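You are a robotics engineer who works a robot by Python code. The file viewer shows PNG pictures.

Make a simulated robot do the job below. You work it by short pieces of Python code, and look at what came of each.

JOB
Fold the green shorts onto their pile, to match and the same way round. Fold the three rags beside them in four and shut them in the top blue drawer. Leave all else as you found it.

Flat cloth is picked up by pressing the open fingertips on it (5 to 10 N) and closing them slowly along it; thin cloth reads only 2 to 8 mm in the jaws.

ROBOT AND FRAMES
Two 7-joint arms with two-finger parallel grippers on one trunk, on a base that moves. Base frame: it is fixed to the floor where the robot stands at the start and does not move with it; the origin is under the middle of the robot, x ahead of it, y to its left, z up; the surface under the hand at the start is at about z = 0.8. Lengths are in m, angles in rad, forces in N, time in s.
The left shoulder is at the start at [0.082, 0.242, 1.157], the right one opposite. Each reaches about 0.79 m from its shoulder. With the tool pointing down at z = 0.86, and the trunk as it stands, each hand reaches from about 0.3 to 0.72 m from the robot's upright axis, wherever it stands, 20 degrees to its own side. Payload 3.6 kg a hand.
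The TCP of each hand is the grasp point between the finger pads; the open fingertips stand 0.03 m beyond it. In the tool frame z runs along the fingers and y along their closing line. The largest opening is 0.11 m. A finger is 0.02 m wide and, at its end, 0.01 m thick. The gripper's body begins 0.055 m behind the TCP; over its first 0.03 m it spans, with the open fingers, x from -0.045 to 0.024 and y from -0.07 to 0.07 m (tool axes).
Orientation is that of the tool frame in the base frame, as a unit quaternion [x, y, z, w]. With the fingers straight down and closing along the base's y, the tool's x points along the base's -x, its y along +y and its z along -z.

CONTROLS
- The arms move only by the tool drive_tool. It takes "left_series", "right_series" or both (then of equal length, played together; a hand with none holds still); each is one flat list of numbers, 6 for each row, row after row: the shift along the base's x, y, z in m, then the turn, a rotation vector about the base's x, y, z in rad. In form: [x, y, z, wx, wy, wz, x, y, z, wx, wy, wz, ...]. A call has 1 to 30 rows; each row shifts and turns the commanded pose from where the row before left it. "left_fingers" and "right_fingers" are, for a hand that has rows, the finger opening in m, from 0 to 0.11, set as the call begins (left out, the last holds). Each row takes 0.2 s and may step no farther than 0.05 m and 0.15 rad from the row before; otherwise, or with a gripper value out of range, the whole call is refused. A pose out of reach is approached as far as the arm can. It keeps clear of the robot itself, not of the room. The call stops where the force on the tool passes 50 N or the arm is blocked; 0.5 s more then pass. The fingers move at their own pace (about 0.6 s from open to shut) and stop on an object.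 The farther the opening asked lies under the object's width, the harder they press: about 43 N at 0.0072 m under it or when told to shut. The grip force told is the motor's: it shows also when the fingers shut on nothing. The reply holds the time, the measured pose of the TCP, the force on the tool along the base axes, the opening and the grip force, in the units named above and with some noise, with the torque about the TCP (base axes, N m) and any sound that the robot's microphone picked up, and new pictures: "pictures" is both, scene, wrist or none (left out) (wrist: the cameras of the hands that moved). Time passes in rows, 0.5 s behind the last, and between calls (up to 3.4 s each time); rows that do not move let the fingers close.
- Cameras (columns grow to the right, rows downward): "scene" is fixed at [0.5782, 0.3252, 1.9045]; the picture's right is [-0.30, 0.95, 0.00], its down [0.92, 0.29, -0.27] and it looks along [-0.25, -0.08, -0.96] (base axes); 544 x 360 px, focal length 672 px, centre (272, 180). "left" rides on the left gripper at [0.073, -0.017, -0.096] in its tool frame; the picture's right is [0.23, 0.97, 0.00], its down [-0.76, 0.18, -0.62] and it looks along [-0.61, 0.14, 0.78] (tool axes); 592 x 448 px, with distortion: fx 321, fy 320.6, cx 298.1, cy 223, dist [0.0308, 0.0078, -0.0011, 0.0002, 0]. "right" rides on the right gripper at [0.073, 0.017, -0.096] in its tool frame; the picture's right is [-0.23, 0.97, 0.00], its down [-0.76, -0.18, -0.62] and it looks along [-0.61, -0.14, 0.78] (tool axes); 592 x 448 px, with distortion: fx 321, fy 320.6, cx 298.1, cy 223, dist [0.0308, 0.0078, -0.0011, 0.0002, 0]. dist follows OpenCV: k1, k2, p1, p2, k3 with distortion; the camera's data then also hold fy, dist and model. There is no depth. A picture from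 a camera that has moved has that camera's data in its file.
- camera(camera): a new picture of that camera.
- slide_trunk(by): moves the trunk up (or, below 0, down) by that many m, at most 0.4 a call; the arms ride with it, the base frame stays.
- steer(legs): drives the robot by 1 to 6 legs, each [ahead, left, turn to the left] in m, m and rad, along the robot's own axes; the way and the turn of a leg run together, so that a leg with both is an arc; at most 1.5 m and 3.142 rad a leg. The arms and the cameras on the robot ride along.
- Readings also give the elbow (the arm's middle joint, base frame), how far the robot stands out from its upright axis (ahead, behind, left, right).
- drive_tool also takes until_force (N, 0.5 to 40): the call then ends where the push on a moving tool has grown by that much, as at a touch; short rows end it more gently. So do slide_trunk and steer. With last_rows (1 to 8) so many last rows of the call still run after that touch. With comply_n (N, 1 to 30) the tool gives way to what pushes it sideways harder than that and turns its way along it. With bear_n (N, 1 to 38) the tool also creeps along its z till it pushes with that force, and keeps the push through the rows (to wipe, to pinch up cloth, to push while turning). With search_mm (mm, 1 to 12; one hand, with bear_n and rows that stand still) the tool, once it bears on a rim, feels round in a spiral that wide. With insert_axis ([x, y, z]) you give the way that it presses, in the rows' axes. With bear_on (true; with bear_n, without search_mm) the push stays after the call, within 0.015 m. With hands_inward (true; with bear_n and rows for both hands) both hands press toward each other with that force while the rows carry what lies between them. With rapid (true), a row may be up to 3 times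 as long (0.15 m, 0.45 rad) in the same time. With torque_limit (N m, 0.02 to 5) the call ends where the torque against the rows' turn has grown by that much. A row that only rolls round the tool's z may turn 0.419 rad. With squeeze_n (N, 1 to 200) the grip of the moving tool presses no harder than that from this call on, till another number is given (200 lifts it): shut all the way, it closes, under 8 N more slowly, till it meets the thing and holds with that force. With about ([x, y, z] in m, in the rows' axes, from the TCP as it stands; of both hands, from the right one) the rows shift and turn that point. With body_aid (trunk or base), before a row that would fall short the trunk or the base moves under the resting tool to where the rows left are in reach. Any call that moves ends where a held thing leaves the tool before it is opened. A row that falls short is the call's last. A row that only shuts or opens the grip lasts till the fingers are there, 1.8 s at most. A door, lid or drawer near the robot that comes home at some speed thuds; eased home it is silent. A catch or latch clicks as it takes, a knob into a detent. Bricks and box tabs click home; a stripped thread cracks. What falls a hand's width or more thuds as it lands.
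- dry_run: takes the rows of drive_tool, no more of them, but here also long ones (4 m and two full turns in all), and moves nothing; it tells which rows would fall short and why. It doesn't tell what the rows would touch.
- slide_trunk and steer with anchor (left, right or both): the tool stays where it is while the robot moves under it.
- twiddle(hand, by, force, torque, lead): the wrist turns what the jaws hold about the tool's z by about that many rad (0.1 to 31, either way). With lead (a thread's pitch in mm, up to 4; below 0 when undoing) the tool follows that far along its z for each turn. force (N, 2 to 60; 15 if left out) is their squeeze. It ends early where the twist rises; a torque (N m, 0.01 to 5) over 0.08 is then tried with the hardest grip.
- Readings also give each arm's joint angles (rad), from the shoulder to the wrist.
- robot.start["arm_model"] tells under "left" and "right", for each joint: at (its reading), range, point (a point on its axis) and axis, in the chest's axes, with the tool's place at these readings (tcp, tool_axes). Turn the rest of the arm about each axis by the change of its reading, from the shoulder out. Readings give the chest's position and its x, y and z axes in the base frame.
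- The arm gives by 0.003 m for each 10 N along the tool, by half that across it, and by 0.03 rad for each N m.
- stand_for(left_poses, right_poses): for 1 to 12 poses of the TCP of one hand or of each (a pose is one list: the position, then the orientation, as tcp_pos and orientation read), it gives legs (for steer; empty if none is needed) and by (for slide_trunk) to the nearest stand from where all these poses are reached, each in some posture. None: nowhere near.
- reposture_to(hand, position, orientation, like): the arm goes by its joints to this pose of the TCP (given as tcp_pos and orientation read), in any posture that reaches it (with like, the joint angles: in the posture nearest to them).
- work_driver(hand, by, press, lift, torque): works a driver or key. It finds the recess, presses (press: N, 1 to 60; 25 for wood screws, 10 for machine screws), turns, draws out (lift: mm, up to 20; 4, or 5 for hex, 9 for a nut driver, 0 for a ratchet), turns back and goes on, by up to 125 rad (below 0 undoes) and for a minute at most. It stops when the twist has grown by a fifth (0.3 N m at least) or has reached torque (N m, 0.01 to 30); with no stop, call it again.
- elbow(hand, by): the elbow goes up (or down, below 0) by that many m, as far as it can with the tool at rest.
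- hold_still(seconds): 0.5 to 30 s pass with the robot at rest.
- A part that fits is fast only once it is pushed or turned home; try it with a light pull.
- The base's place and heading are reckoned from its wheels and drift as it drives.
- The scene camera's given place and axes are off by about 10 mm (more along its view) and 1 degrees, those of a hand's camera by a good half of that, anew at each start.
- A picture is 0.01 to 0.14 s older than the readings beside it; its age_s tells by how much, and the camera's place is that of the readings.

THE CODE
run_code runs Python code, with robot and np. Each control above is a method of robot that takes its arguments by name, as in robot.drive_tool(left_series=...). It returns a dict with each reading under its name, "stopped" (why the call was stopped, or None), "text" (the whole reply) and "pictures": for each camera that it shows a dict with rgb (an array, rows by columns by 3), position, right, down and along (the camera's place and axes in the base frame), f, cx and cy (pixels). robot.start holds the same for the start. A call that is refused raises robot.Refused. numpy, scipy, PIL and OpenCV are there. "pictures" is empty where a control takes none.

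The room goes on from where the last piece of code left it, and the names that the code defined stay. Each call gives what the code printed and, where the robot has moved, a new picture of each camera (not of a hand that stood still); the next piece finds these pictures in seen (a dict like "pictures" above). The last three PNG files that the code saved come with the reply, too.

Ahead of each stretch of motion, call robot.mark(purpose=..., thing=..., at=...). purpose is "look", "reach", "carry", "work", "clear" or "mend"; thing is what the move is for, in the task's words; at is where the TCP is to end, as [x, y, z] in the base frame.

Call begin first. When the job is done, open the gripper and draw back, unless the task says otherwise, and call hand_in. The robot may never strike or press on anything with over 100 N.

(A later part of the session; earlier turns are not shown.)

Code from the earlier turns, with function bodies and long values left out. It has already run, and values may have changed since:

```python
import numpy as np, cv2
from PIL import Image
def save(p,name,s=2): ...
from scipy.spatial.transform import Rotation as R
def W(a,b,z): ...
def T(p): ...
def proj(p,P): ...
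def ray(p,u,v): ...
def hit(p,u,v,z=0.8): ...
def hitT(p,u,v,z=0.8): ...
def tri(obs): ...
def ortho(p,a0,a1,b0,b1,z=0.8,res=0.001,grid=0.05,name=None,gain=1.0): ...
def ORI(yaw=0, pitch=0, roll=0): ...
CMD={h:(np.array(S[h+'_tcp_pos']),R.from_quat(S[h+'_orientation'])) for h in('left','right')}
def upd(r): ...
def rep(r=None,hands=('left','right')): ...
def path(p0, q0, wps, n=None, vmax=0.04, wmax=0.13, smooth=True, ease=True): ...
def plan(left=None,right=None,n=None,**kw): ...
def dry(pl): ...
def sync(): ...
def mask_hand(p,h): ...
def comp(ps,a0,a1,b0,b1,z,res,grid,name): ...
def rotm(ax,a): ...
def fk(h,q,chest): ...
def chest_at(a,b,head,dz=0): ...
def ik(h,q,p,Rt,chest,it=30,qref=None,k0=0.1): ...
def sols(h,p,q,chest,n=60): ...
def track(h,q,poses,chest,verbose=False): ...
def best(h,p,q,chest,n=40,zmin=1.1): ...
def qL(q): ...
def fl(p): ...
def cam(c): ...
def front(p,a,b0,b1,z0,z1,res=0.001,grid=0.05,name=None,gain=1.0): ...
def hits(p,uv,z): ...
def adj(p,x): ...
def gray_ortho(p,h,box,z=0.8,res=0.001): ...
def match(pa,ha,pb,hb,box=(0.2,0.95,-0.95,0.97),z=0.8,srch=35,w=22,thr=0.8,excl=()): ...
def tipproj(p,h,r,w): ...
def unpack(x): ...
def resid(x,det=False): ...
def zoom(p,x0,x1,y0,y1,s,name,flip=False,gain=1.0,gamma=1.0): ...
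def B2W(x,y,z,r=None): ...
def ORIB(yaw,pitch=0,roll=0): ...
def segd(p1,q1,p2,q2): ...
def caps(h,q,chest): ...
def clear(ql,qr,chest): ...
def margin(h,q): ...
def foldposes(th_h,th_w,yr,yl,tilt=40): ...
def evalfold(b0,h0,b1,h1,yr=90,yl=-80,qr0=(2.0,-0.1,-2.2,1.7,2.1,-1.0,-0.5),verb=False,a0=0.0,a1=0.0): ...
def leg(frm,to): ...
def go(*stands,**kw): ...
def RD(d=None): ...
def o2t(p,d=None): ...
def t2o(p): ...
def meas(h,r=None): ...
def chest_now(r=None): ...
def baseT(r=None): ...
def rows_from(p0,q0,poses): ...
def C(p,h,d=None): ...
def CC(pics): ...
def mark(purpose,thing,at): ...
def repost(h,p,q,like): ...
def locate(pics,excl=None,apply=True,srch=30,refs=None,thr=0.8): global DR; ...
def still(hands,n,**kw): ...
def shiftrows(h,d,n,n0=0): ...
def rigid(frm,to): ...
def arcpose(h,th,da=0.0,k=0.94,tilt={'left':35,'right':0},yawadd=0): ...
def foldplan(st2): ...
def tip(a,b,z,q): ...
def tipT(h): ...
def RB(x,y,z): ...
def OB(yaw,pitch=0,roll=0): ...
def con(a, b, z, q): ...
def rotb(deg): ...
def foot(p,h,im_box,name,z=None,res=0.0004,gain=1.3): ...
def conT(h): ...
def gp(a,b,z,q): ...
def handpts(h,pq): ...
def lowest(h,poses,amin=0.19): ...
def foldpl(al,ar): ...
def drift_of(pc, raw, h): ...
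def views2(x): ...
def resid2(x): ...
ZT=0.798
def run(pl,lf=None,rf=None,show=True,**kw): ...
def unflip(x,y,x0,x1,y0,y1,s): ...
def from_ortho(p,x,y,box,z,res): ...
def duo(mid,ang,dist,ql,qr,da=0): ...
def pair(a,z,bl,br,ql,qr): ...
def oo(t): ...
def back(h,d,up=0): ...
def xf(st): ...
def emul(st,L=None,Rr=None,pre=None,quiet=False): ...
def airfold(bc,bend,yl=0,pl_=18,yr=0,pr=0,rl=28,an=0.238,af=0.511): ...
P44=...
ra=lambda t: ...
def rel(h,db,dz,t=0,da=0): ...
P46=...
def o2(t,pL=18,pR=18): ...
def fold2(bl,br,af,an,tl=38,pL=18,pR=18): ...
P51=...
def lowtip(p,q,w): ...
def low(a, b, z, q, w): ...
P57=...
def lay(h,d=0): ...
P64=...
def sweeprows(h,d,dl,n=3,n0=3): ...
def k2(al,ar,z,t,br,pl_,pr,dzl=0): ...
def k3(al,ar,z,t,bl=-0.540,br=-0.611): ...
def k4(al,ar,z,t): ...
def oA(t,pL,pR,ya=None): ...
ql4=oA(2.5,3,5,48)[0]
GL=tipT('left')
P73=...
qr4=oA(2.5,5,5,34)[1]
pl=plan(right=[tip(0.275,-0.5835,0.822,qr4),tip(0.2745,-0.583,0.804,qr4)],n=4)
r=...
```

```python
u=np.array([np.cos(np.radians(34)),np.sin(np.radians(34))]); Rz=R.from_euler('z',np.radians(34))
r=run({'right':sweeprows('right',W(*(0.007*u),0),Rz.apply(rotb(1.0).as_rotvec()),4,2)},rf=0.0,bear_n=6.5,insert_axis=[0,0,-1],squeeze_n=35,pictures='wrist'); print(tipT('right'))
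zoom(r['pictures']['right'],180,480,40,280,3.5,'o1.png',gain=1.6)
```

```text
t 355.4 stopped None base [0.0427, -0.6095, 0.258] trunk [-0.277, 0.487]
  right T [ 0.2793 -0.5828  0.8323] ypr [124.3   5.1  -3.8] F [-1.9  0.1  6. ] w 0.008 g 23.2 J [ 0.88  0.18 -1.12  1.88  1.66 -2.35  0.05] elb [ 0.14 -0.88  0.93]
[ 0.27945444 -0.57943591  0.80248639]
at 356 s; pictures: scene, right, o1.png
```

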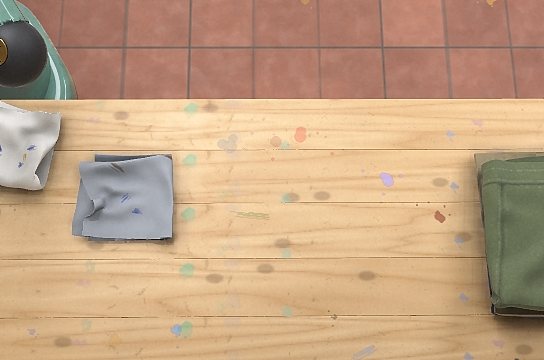

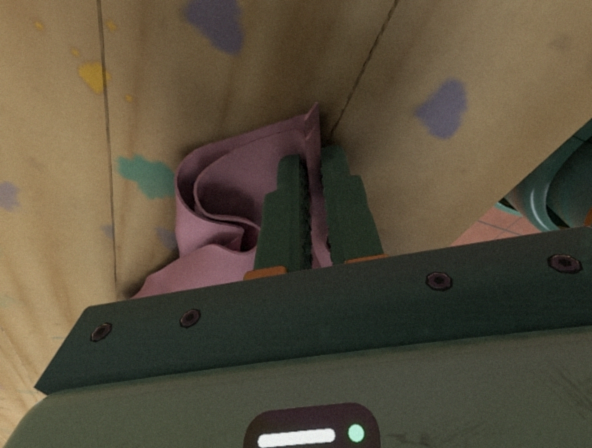

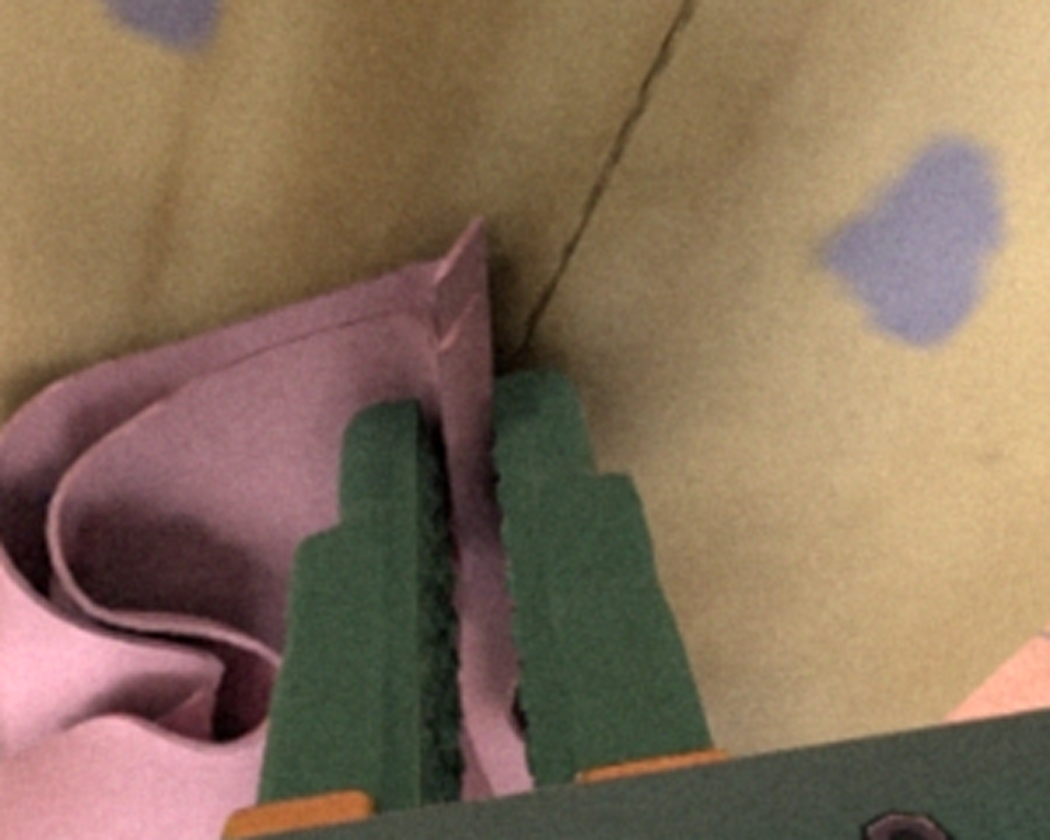

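```python
def duoA(a,b,z,ya,d,t,pL,pR,dz=0):
    v=np.array([-np.sin(np.radians(ya)),np.cos(np.radians(ya))])*d/2; ql,qr=oA(t,pL,pR,ya)
    return tip(a+v[0],b+v[1],z+dz,ql),tip(a-v[0],b-v[1],z-dz,qr)
GL,GR=tipT('left'),tipT('right'); m=(GL+GR)/2; print(GL,GR,np.linalg.norm(GL-GR))
ks=[duoA(m[0]+0.004,m[1]+0.003,0.85,34,0.085,2,15,10,0.002),duoA(0.33,-0.53,0.98,24,0.086,0,16,16),duoA(0.44,-0.58,1.112,0,0.086,0,16,16)]
ks2=[duoA(0.40,-0.585,1.055,0,0.086,0,16,16),duoA(0.255,-0.585,0.925,0,0.086,0,16,16),duoA(0.33,-0.585,0.86,0,0.086,-25,18,18),duoA(0.378,-0.585,0.82,0,0.086,-38,18,18),duoA(0.41,-0.585,0.85,0,0.086,-28,18,18)]
pl=plan(left=[k[0] for k in ks],right=[k[1] for k in ks],vmax=0.028); pl={h:[CMD[h]]*2+pl[h] for h in pl}
print(len(pl['left'])); r=dry({'left':pl['left']+[k[0] for k in ks2],'right':pl['right']+[k[1] for k in ks2]})
if 'every' in r['text']:
    mark("mend","the pink rag, to hang it straight",pl['right'][-1][0])
    r=run(pl,pictures='both'); P74=CC(r['pictures'])
```

```text
[ 0.23476815 -0.51162053  0.82926382] [ 0.27945444 -0.57943591  0.80248639] 0.08551503207458173
18
every row is in reach
t 359.8 stopped None base [0.0426, -0.6095, 0.258] trunk [-0.277, 0.487]
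  left T [ 0.4397 -0.5284  1.14  ] ypr [-90.1  16.1   0.4] F [-0.4 -0.4 -0.1] w 0.0046 g 37.2 J [ 1.96  0.39 -1.37  1.36  2.52 -2.01  0.13] elb [ 0.25 -0.28  1.23]
  right T [ 0.4402 -0.6313  1.1381] ypr [89.9 15.7  0.2] F [ 0.2  1.  -0.4] w 0.0061 g 33.0 J [ 1.74  0.24 -1.02  1.32  2.46 -2.38  0.43] elb [ 0.24 -0.9   1.18]
at 360 s; pictures: scene, right, left
```

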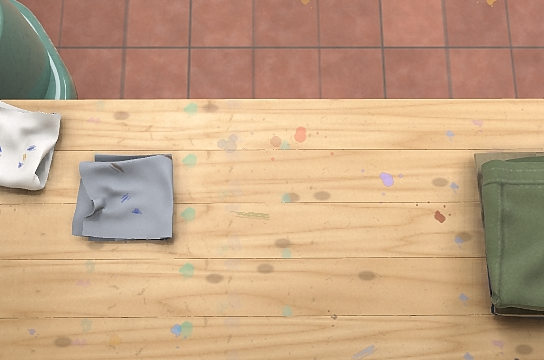

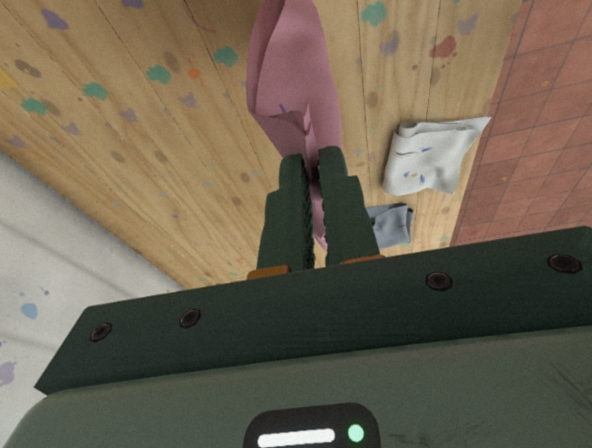

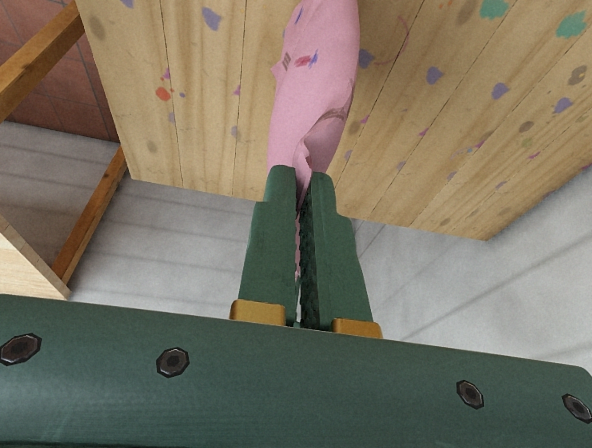

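```python
pL=cam('left'); pR=cam('right')
zoom(pL,220,400,0,220,5,'o1.png',gain=1.1); zoom(pR,210,390,0,220,5,'o2.png',gain=1.6)
ortho(C(pR,'right'),0.16,0.42,-0.42,-0.16,z=ZT+0.005,res=0.0004,grid=0.02,gain=1.3,name='o3.png')
```

```text
at 362 s; pictures: o1.png, o2.png, o3.png
```

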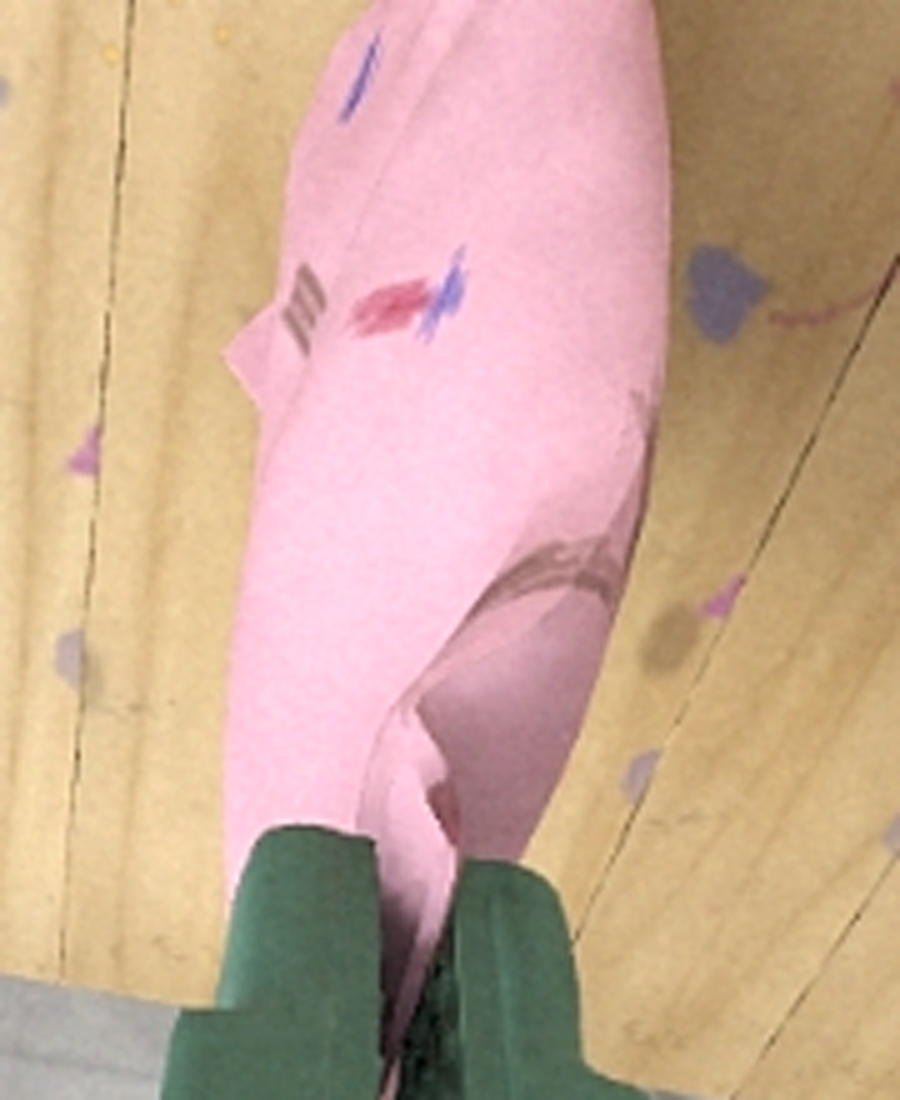

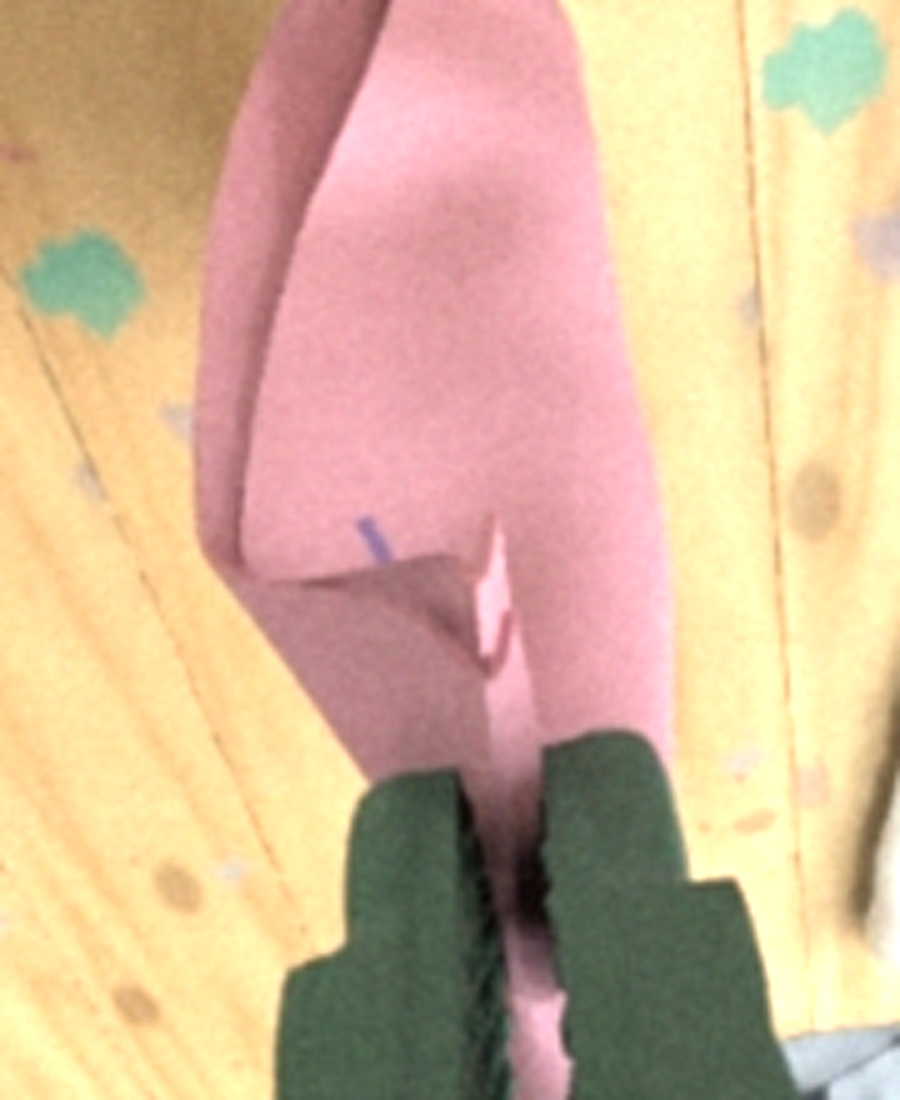

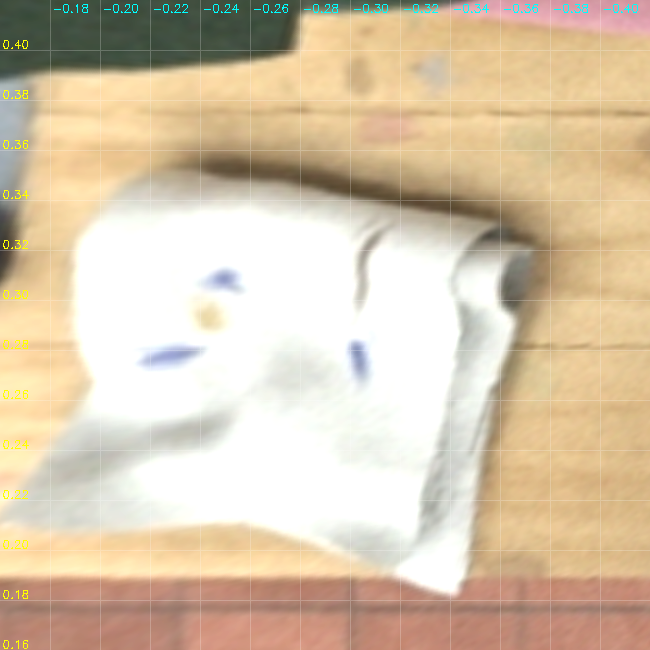

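```python
k=duoA(0.44,-0.58,1.108,0,0.098,0,4,5)
pl=plan(left=[k[0]],right=[k[1]],n=4)
r=dry(pl)
if 'every' in r['text']:
    r=run(pl,pictures='wrist'); P75=CC(r['pictures'])
    pL=cam('left'); pR=cam('right')
    zoom(pL,220,400,0,220,5,'o1.png',gain=1.1); zoom(pR,210,390,0,220,5,'o2.png',gain=1.6)
```

```text
every row is in reach
t 363.2 stopped None base [0.0427, -0.6095, 0.258] trunk [-0.277, 0.487]
  left T [ 0.4408 -0.5292  1.1374] ypr [-89.9   4.2  -0.1] F [-0.5 -2.4  0.6] w 0.0046 g 36.1 J [ 2.05  0.28 -1.5   1.27  2.6  -2.16  0.21] elb [ 0.25 -0.31  1.26]
  right T [ 0.4407 -0.6317  1.138 ] ypr [90.2  5.4 -0.2] F [-0.8  2.5 -0.4] w 0.0061 g 33.3 J [ 1.86  0.19 -1.18  1.24  2.56 -2.47  0.48] elb [ 0.24 -0.88  1.21]
at 364 s; pictures: scene, right, left, o1.png, o2.png
```

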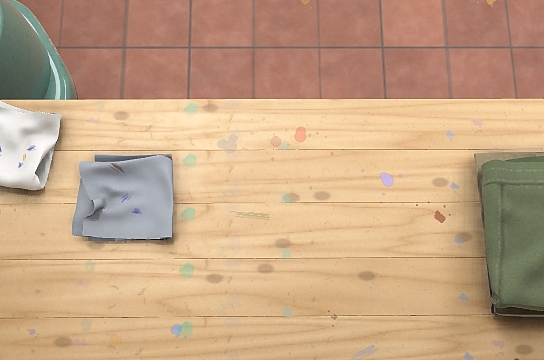

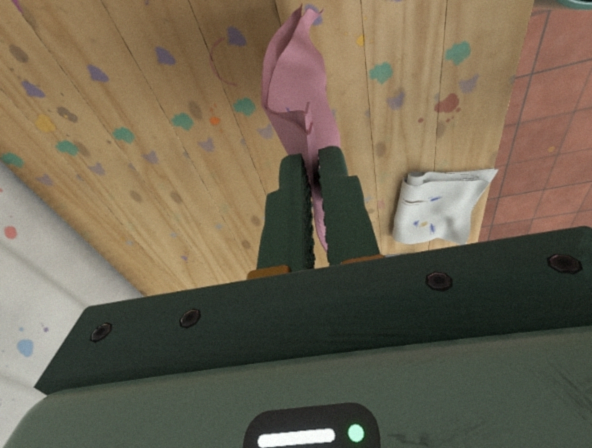

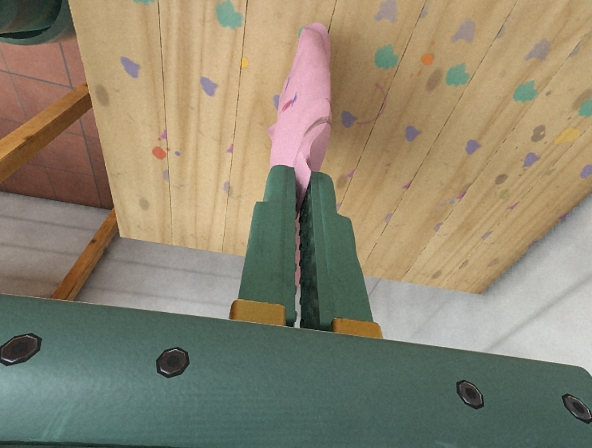

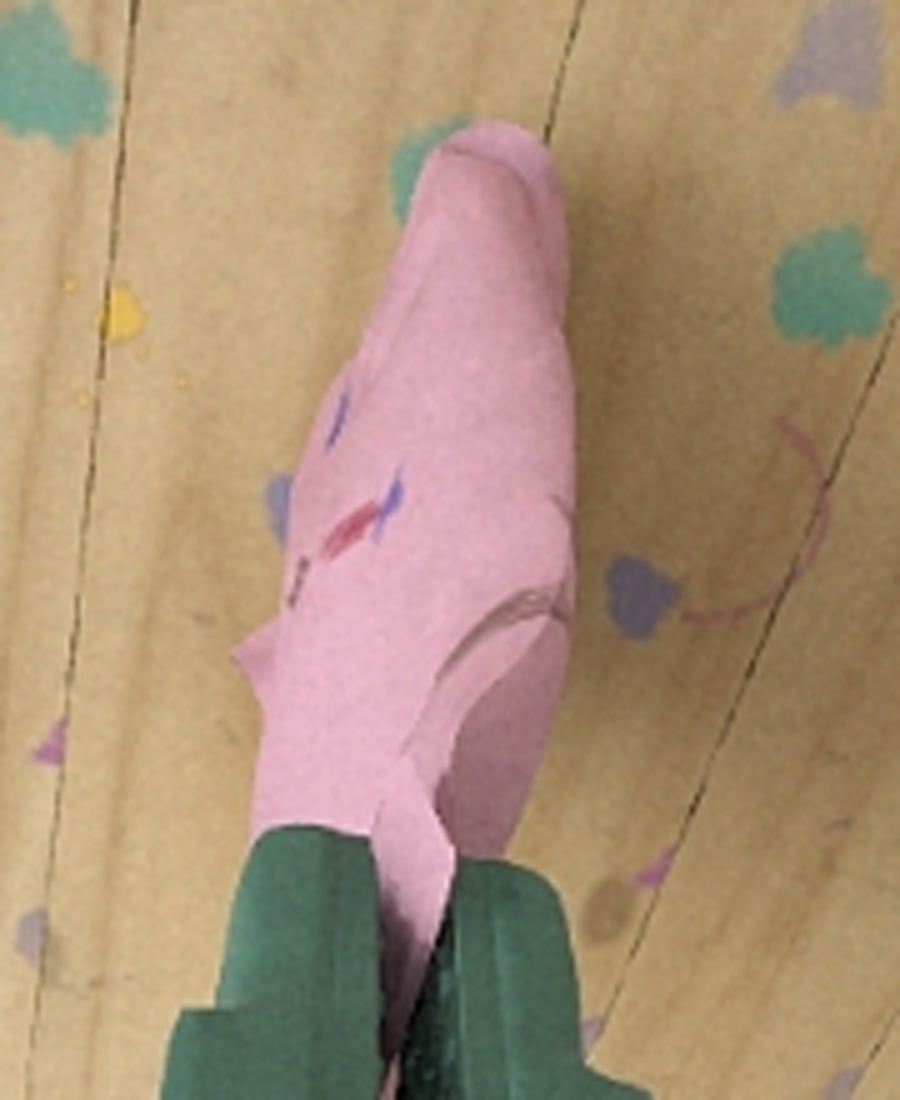

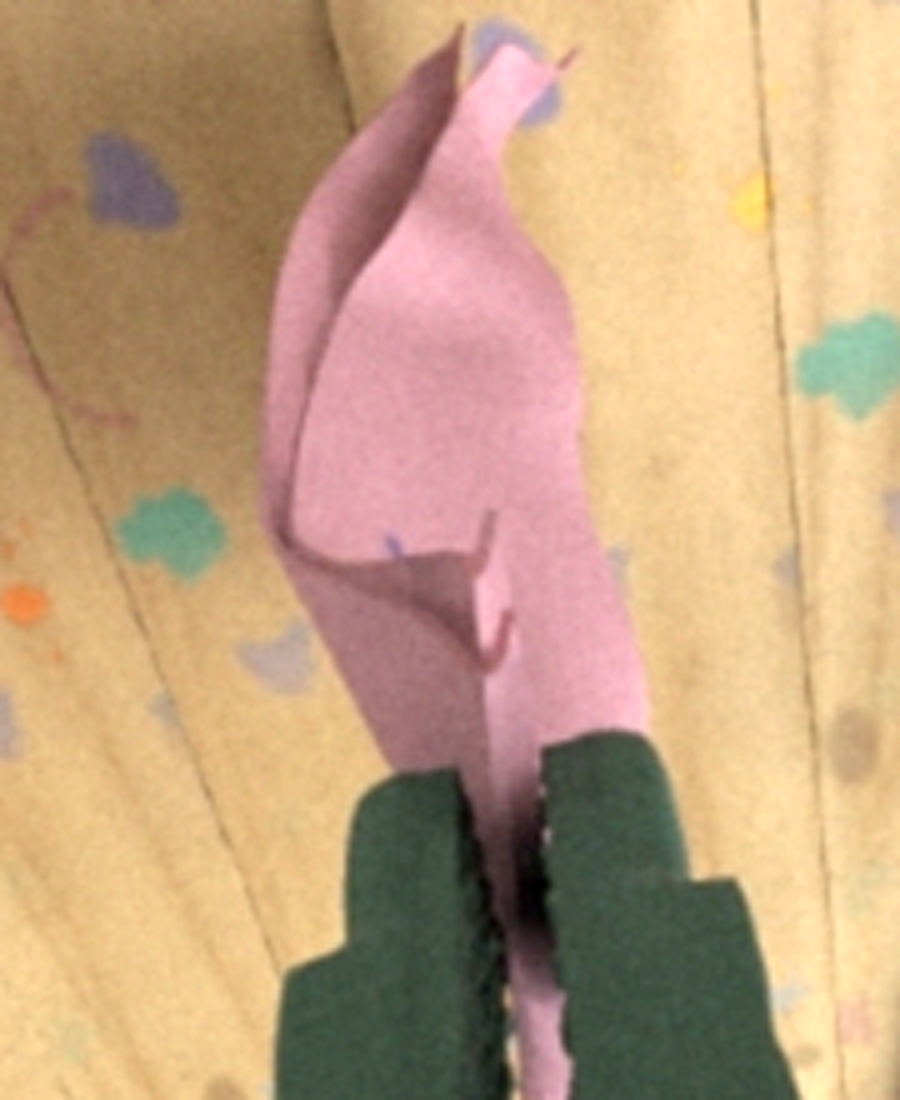

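```python
print(hitT(C(pR,'right'),302.4,4.6,0.83),hitT(C(pR,'right'),325.6,9.6,0.83),hitT(C(pL,'left'),318,25,0.83))
D=0.097
ks=[duoA(0.432,-0.582,1.076,0,D,0,4,5),duoA(0.37,-0.584,1.04,0,D,0,5,6),duoA(0.25,-0.585,0.935,0,D,0,7,8)]
ks2=[duoA(0.262,-0.585,0.915,0,D,-10,8,8),duoA(0.33,-0.585,0.86,0,D,-25,10,10),duoA(0.378,-0.585,0.82,0,D,-38,10,10),duoA(0.41,-0.585,0.85,0,D,-28,10,10)]
pl=plan(left=[k[0] for k in ks],right=[k[1] for k in ks],vmax=0.022)
print(len(pl['left'])); r=dry({'left':pl['left']+[k[0] for k in ks2],'right':pl['right']+[k[1] for k in ks2]})
if 'every' in r['text']:
    mark("work","fold the pink rag in four",ks2[2][1][0])
    r=run(pl,pictures='wrist'); P76=CC(r['pictures'])
    a=ortho(P76['left'],0.18,0.46,-0.70,-0.48,z=ZT+0.003,res=0.0004,grid=0.02,gain=1.1); b=ortho(P76['right'],0.18,0.46,-0.70,-0.48,z=ZT+0.003,res=0.0004,grid=0.02,gain=1.4)
    Image.fromarray(np.hstack([a,b])).save('o1.png')
```

```text
[ 0.437  -0.6406  0.83  ] [ 0.4143 -0.6305  0.83  ] [ 0.4584 -0.5208  0.83  ]
14
every row is in reach
t 367.3 stopped None base [0.0427, -0.6094, 0.258] trunk [-0.277, 0.487]
  left T [ 0.249  -0.5327  0.965 ] ypr [-90.1   6.9   0.3] F [ 0.3 -2.6  0.6] w 0.0046 g 36.8 J [ 1.74  0.52 -1.59  2.25  2.06 -1.73  0.68] elb [ 0.24 -0.24  1.16]
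  right T [ 0.2502 -0.6369  0.9647] ypr [90.4  8.  -0.4] F [-0.7  3.1 -0.1] w 0.0061 g 32.7 J [ 1.42  0.44 -1.28  2.22  2.14 -2.14  0.89] elb [ 0.21 -0.96  1.07]
at 367 s; pictures: scene, right, left, o1.png
```

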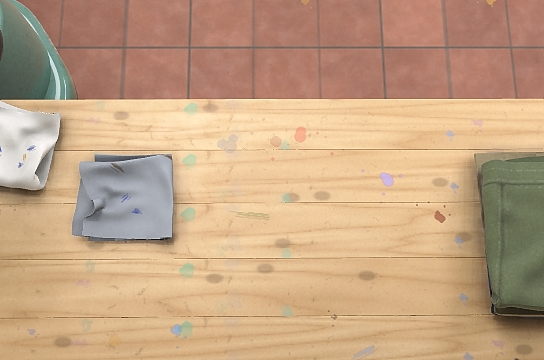

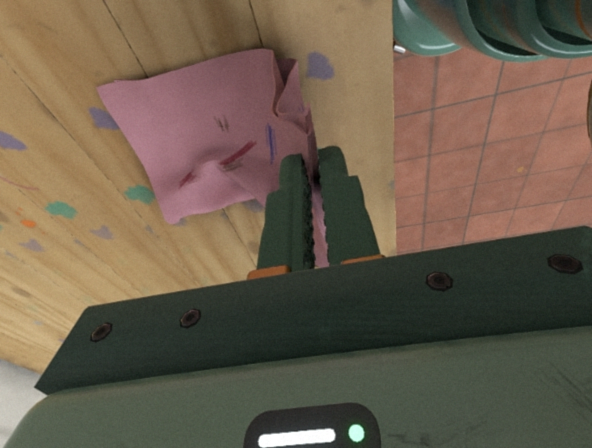

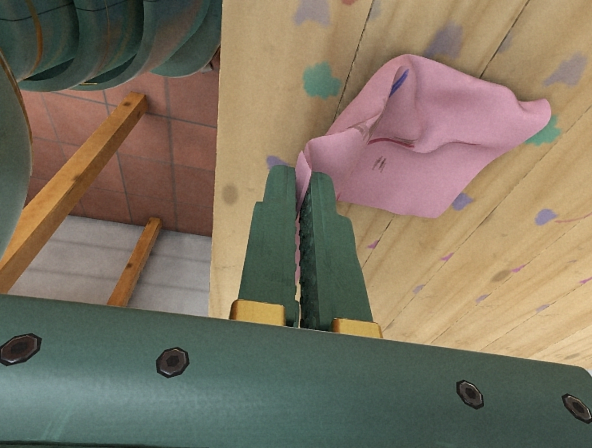

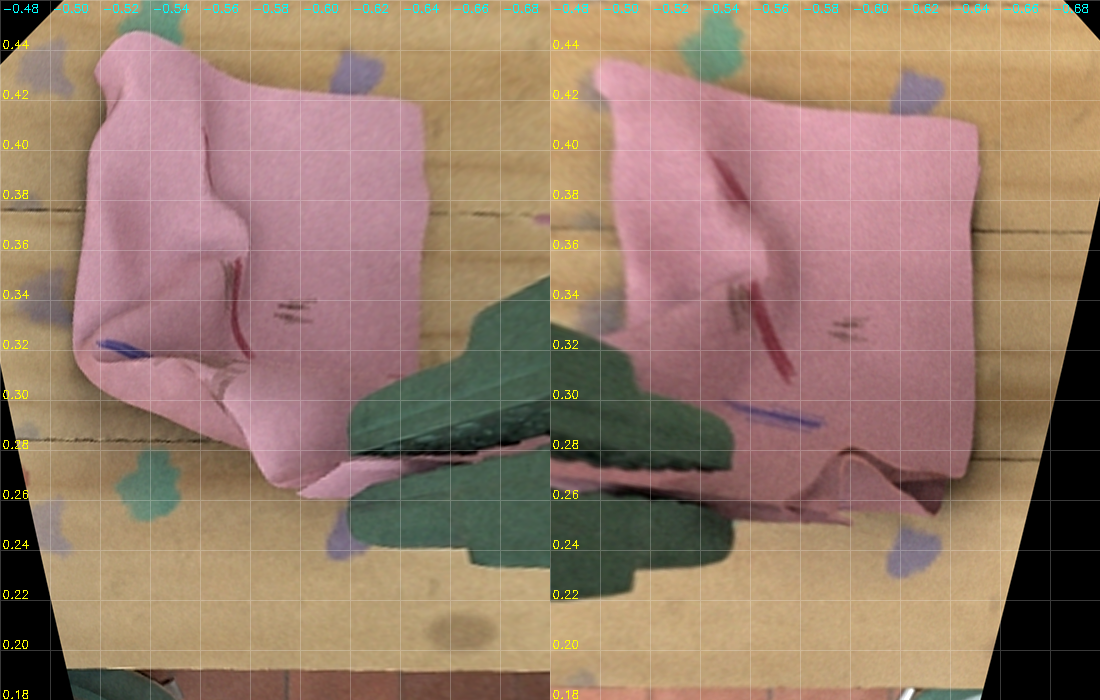

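```python
ks=[duoA(0.275,-0.583,0.917,-2,D,-8,8,8),duoA(0.34,-0.580,0.86,-5,D,-24,10,10),duoA(0.388,-0.578,0.824,-6,D,-38,10,10)]
def fixq(k,t,pL,pR):
    ql,qr=oA(t,pL,pR,-2); out=[]
    for (p,q),qq in zip(k,(ql,qr)): t0=p+q.apply([0,0,.03]); out.append((t0-qq.apply([0,0,.03]),qq))
    return out
ks=[fixq(k,t,p,p) for k,t,p in zip(ks,(-8,-24,-38),(8,10,10))]
ks2=[fixq(duoA(0.415,-0.578,0.835,-6,D,0,0,0),-30,10,10),fixq(duoA(0.425,-0.578,0.87,-6,D,0,0,0),-22,10,10)]
pl=plan(left=[k[0] for k in ks],right=[k[1] for k in ks],vmax=0.022)
print(len(pl['left']),lowtip(*ks[-1][0],0.026),lowest('left',pl['left'])); r=dry({'left':pl['left']+[k[0] for k in ks2],'right':pl['right']+[k[1] for k in ks2]})
if 'every' in r['text']:
    r=run(pl,pictures='wrist'); P77=CC(r['pictures'])
    a=ortho(P77['left'],0.20,0.48,-0.70,-0.48,z=ZT+0.003,res=0.0004,grid=0.02,gain=1.1); b=ortho(P77['right'],0.20,0.48,-0.70,-0.48,z=ZT+0.003,res=0.0004,grid=0.02,gain=1.4)
    Image.fromarray(np.hstack([a,b])).save('o1.png')
```

```text
11 0.8084714197540523 [ 0.498 -0.495  0.844]
every row is in reach
t 370.7 stopped None base [0.0426, -0.6095, 0.258] trunk [-0.277, 0.487]
  left T [ 0.4108 -0.5257  0.8472] ypr [-86.    8.  -38.3] F [-0.5 -2.9  1.7] w 0.0044 g 35.9 J [ 1.44  0.04 -1.53  0.61  2.69 -2.28 -0.14] elb [ 0.25 -0.39  1.07]
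  right T [ 0.4012 -0.6316  0.8474] ypr [82.1  8.1 38.2] F [ 0.1  3.1 -0.2] w 0.0049 g 27.8 J [ 1.31  0.03 -1.2   0.72  2.47 -2.36  0.1 ] elb [ 0.22 -0.83  1.04]
at 371 s; pictures: scene, right, left, o1.png
```

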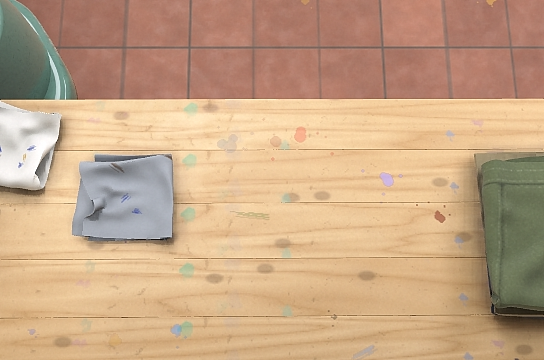

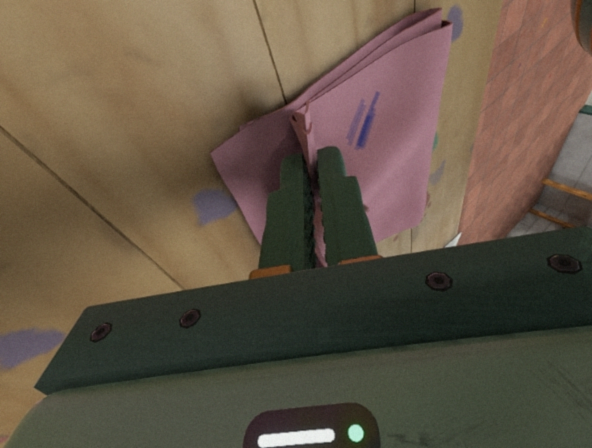

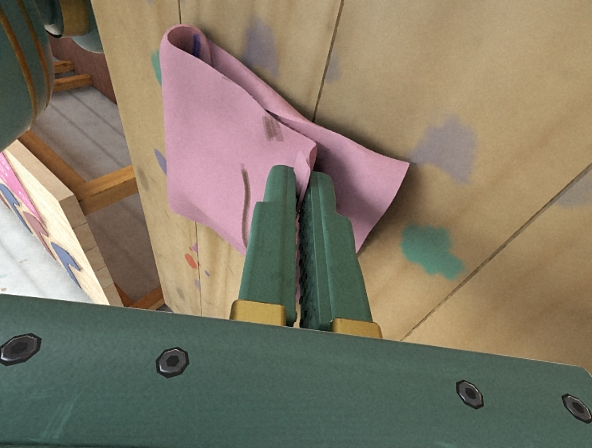

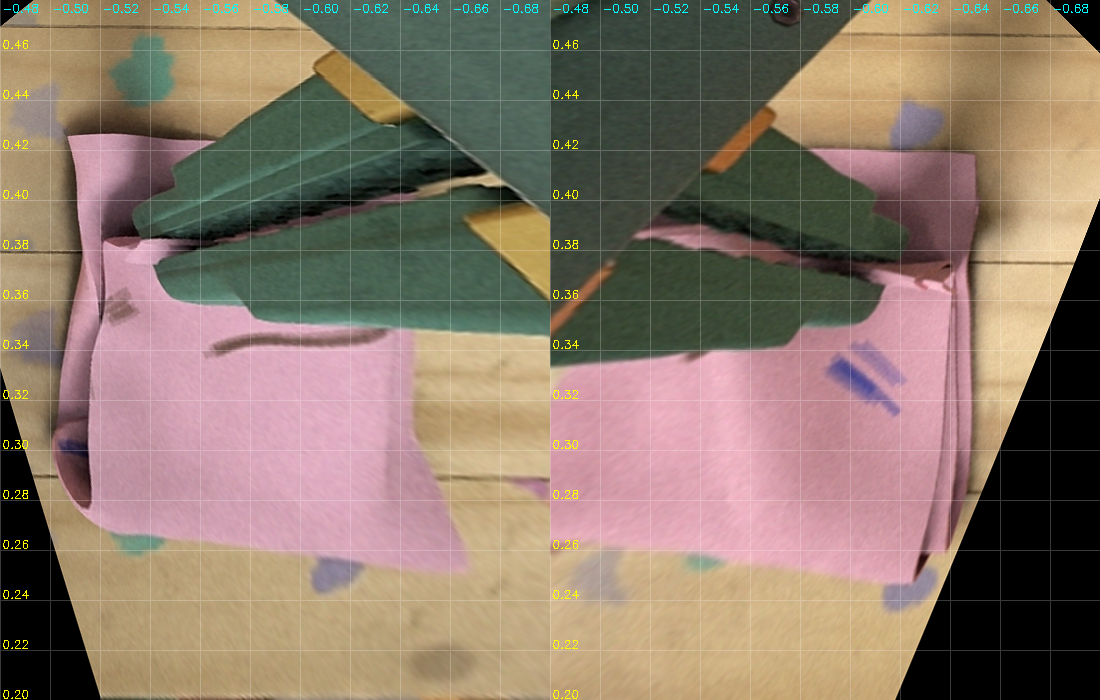

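```python
tl,tr=tipT('left'),tipT('right'); print(tl,tr)
def k5(da,z,t,w): 
    ql,qr=oA(t,10,10,-2); return low(tl[0]+da,tl[1]-0.001,z,ql,w),low(tr[0]+da,tr[1]+0.001,z,qr,w)
k0=[(CMD[h][0]+W(0.008,0,-0.001),CMD[h][1]) for h in('left','right')]
run(plan(left=[k0[0]],right=[k0[1]],n=2),show=False)
ks=[k5(0.026,0.8105,-26,0.028),k5(0.056,0.8125,-10,0.028),k5(0.062,0.855,-4,0.028)]
pl=plan(left=[k[0] for k in ks],right=[k[1] for k in ks],vmax=0.02); pl={h:[CMD[h]]*2+pl[h] for h in pl}
print(len(pl['left'])); r=dry(pl)
if 'every' in r['text']:
    mark("clear","the folded pink rag",pl['right'][-1][0])
    r=run(pl,lf=0.028,rf=0.028,pictures='wrist'); P78=CC(r['pictures'])
    a=ortho(P78['left'],0.22,0.50,-0.70,-0.48,z=ZT+0.005,res=0.0004,grid=0.02,gain=1.1); b=ortho(P78['right'],0.22,0.50,-0.70,-0.48,z=ZT+0.005,res=0.0004,grid=0.02,gain=1.4)
    Image.fromarray(np.hstack([a,b])).save('o1.png')
```

```text
[ 0.39244894 -0.5302609   0.82388519] [ 0.38328541 -0.62578054  0.82405516]
10
every row is in reach
t 374.2 stopped None base [0.0427, -0.6095, 0.258] trunk [-0.277, 0.487]
  left T [ 0.4556 -0.5262  0.8883] ypr [-91.4   9.8  -4. ] F [-0.6 -0.5  0.2] w 0.0283 g 0.1 J [ 1.46  0.32 -1.39  1.27  2.02 -1.8  -0.12] elb [ 0.25 -0.3   1.08]
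  right T [ 0.4477 -0.6307  0.8884] ypr [87.5 10.1  3.9] F [-0.5  0.7 -0.3] w 0.0279 g 0.1 J [ 1.3   0.22 -1.13  1.29  1.88 -2.01  0.08] elb [ 0.21 -0.89  1.04]
at 374 s; pictures: scene, right, left, o1.png
```

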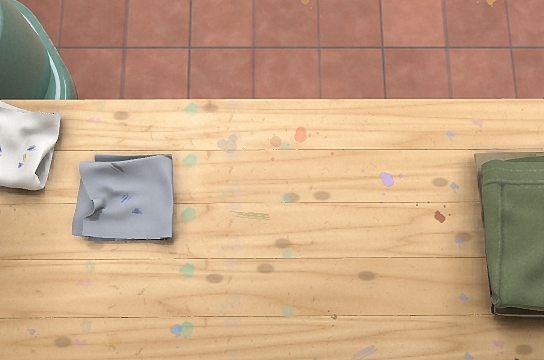

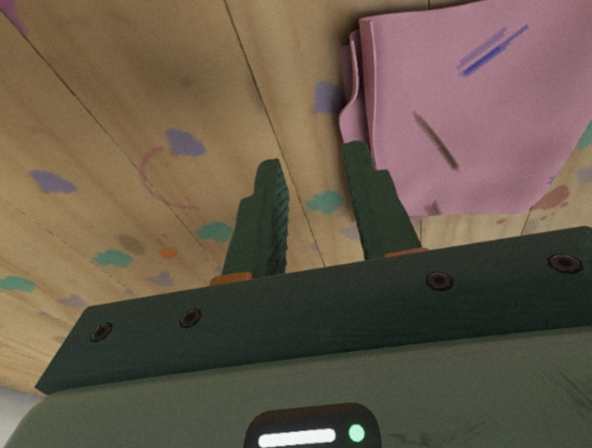

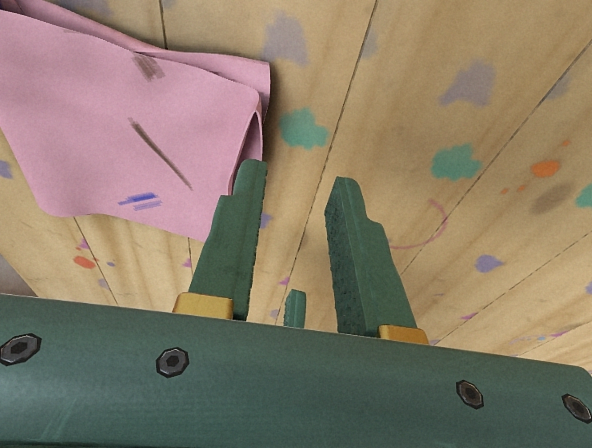

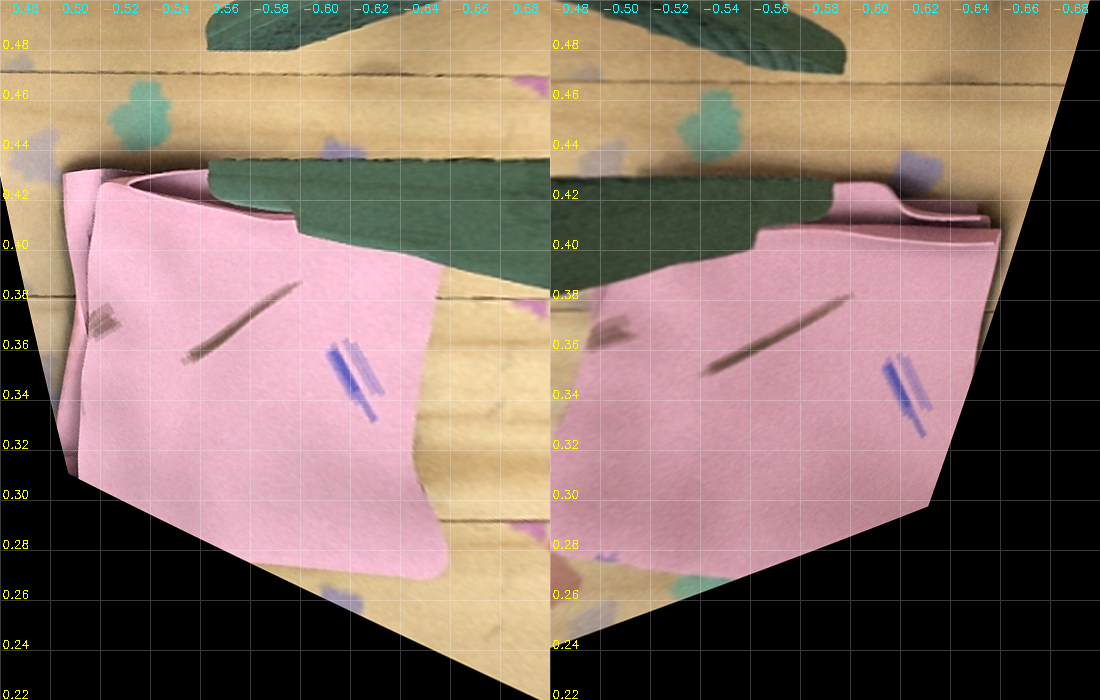

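```python
def crop(p,u,v,r=30,s=6,gain=1.3):
    im=np.zeros((2*r,2*r,3),np.uint8); P_=np.pad(p['rgb'],((r,r),(r,r),(0,0)))
    im=P_[v:v+2*r,u:u+2*r]; return np.clip(cv2.resize(im,None,fx=s,fy=s,interpolation=cv2.INTER_CUBIC)*gain,0,255).astype(np.uint8)
views=[(P44['right'],126,58),(P46['right'],177,48),(P57['right'],165,42),(P51['left'],82,146),(P64['right'],300,10),(P73['left'],300,20)]
Image.fromarray(np.hstack([crop(*v) for v in views[:4]])).save('o1.png')
X,e=tri([(P44['right'],126,56),(P46['right'],177,45),(P57['right'],165,41),(P51['left'],81,146)]); print(T(X),np.round(e,1))
for v in views[:4]: print(T(v[0]['position']).round(3))
```

```text
[ 0.21374546 -0.54822138  0.51045455] [16.4 36.   6.7 58.8]
[ 0.165 -0.335  0.968]
[ 0.16  -0.144  0.921]
[ 0.145 -0.349  1.063]
[ 0.19  -0.12   0.875]
at 374 s; pictures: o1.png
```

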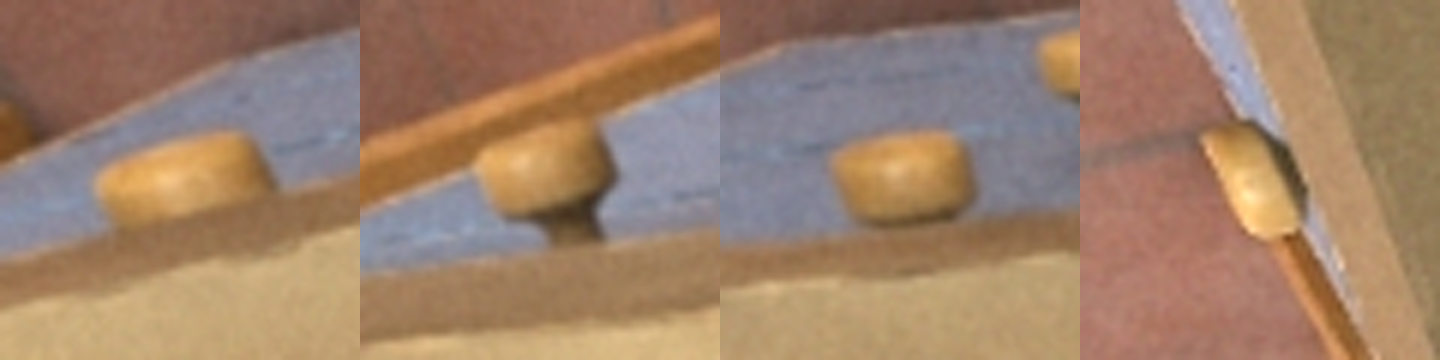

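```python
def hitb(p,u,v,b):
    d=T(np.asarray(ray(p,u,v)).ravel()[:3]); o=T(p['position']); return (o+d*(b-o[1])/d[1]).round(3)
for p,u,v in[(P44['right'],126,57),(P46['right'],177,46),(P57['right'],165,41),(P51['left'],81,146),(P51['left'],42,78),(P57['right'],196,21),(P57['right'],216,9),(P46['right'],252,16)]:
    print([hitb(p,u,v,b).tolist() for b in(-0.49,-0.51,-0.53)])
```

```text
[[0.196, -0.49, 0.665], [0.199, -0.51, 0.626], [0.203, -0.53, 0.587]]
[[0.204, -0.49, 0.63], [0.206, -0.51, 0.613], [0.209, -0.53, 0.596]]
[[0.194, -0.49, 0.69], [0.201, -0.51, 0.638], [0.208, -0.53, 0.585]]
[[0.214, -0.49, 0.457], [0.216, -0.51, 0.434], [0.217, -0.53, 0.412]]
[[0.214, -0.49, 0.296], [0.215, -0.51, 0.264], [0.216, -0.53, 0.233]]
[[0.193, -0.49, 0.561], [0.2, -0.51, 0.489], [0.207, -0.53, 0.418]]
[[0.193, -0.49, 0.426], [0.2, -0.51, 0.336], [0.207, -0.53, 0.246]]
[[0.205, -0.49, 0.478], [0.208, -0.51, 0.453], [0.21, -0.53, 0.427]]
at 374 s; pictures: none, as the robot has not moved
```

```python
KN=np.array([0.205,-0.515,0.62])
preR={'right':(RB(0.42,-0.18,0.95),OB(30,25))}
for st in[(-0.30,-0.38,0),(-0.30,-0.28,0),(-0.36,-0.30,0),(-0.42,-0.38,0),(-0.38,-0.36,0)]:
    for pt in(55,):
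        q=ORI(0,pt); Rr=[tip(0.12,KN[1],0.72,q),tip(KN[0]+0.01,KN[1],KN[2]-0.005,q),tip(KN[0]-0.12,KN[1],KN[2]-0.005,q),tip(KN[0]-0.20,KN[1],KN[2]-0.005,q),tip(KN[0]-0.25,KN[1],KN[2]-0.005,q),tip(KN[0]-0.275,KN[1],KN[2]+0.025,q)]
        emul(st,None,Rr,preR)
```

```text
(-0.3, -0.38, 0) right hand would fall short: row 6 (row 6: the arm would meet the robot's body; short by 0.023 m and 0.0 rad; another posture of the arm reaches the last pose; with body_aid the robot looks for a place from which the rows are in reach)
(-0.3, -0.28, 0) every row is in reach
(-0.36, -0.3, 0) every row is in reach
(-0.42, -0.38, 0) every row is in reach
(-0.38, -0.36, 0) every row is in reach
at 374 s; pictures: scene
```

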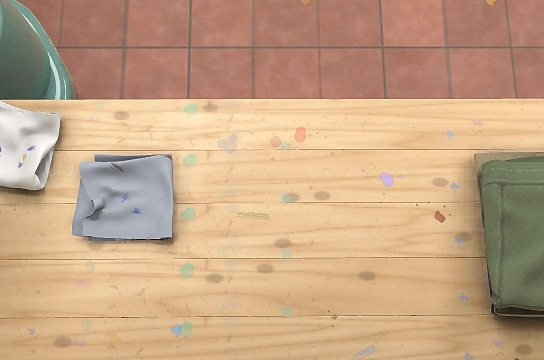

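```python
stA=(-0.30,-0.24,0); q=ORI(0,55)
Rr=[tip(0.12,KN[1],0.72,q),tip(KN[0]+0.01,KN[1],KN[2]-0.005,q),tip(KN[0]-0.275,KN[1],KN[2]-0.005,q),tip(-0.07,-0.52,0.80,ORI(10,35)),tip(0.15,-0.57,0.92,ORI(60,10)),
    tip(0.295,-0.578,0.795,rotb(4)*ORI(86,0)),tip(0.29,-0.58,0.99,ORI(80,0)),tip(0.11,-0.72,0.95,ORI(0,0)),tip(0.11,-0.73,0.72,ORI(0,0)),tip(0.11,-0.56,0.565,ORI(0,0,-28)),tip(0.11,-0.5,0.9,ORI(20,0)),
    tip(0.335,-0.293,0.795,ORI(79,0,4)),tip(0.33,-0.3,0.99,ORI(70,0)),tip(0.11,-0.5,0.93,ORI(0,0)),tip(0.11,-0.59,0.72,ORI(0,0)),tip(0.11,-0.42,0.565,ORI(0,0,-28))]
emul(stA,None,Rr[:8],preR); emul(stA,None,Rr[6:],preR)
pl=plan(left=[(RB(0.50,0.10,0.95),OB(-88,14)),(RB(0.34,0.20,0.98),OB(-75,25))],right=[(RB(0.50,-0.09,0.95),OB(70,10)),(RB(0.40,-0.275,0.94),OB(6,15))],wmax=0.14)
print(len(pl['left'])); r=dry(pl)
```

```text
(-0.3, -0.24, 0) right hand would fall short: row 5, 6, 7 (row 5: joint 4 at its end (1 is at the shoulder); short by 0.047 m and 0.087 rad; another posture of the arm reaches the last pose; with body_aid the robot looks for a place from which the rows are in reach)
(-0.3, -0.24, 0) right hand would fall short: row 7 (row 7: the arm is stretched; short by 0.013 m and 0.035 rad; another posture of the arm reaches the last pose; with body_aid the robot looks for a place from which the rows are in reach)
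12
every row is in reach
at 374 s; pictures: scene
```

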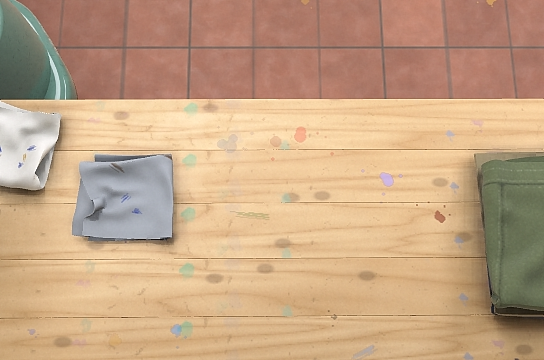

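```python
Rr[3]=tip(-0.03,-0.58,0.74,ORI(10,30)); Rr[11]=tip(0.335,-0.293,0.795,ORI(79,3,4))
for stA in[(-0.28,-0.20,0),(-0.275,-0.17,0)]:
    emul(stA,None,Rr[:8],preR); emul(stA,None,Rr[6:],preR)
stB=(-0.20,0.05,0)
Rg=[tip(0.2,-0.2,0.92,ORI(0,0)),tip(0.375,-0.025,0.795,ORI(-2,3,-4)),tip(0.37,-0.03,0.99,ORI(0,0)),tip(0.11,-0.27,0.95,ORI(0,0)),tip(0.11,-0.29,0.72,ORI(0,0)),tip(0.11,-0.46,0.565,ORI(0,0,28)),tip(0.11,-0.46,0.80,ORI(0,10,10)),tip(-0.09,-0.45,0.76,ORI(-20,30)),tip(-0.05,-0.45,0.63,ORI(-20,50)),tip(0.235,-0.45,0.63,ORI(-10,55))]
for stB in[(-0.20,0.05,0),(-0.22,0.08,-10),(-0.24,0.03,0)]: emul(stB,None,Rg,preR)
```

```text
(-0.28, -0.2, 0) every row is in reach
(-0.28, -0.2, 0) every row is in reach
(-0.275, -0.17, 0) every row is in reach
(-0.275, -0.17, 0) every row is in reach
(-0.2, 0.05, 0) every row is in reach
(-0.22, 0.08, -10) right hand would fall short: row 3, 7 (row 3: the arm would meet the other arm; short by 0.013 m and 0.0 rad; another posture of the arm reaches the last pose; with body_aid the robot looks for a place from which the rows are in reach)
(-0.24, 0.03, 0) right hand would fall short: row 10 (row 10: joint 3, 7 at its end (1 is at the shoulder); short by 0.071 m and 0.192 rad; another posture of the arm reaches the last pose; with body_aid the robot looks for a place from which the rows are in reach)
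at 374 s; pictures: scene
```

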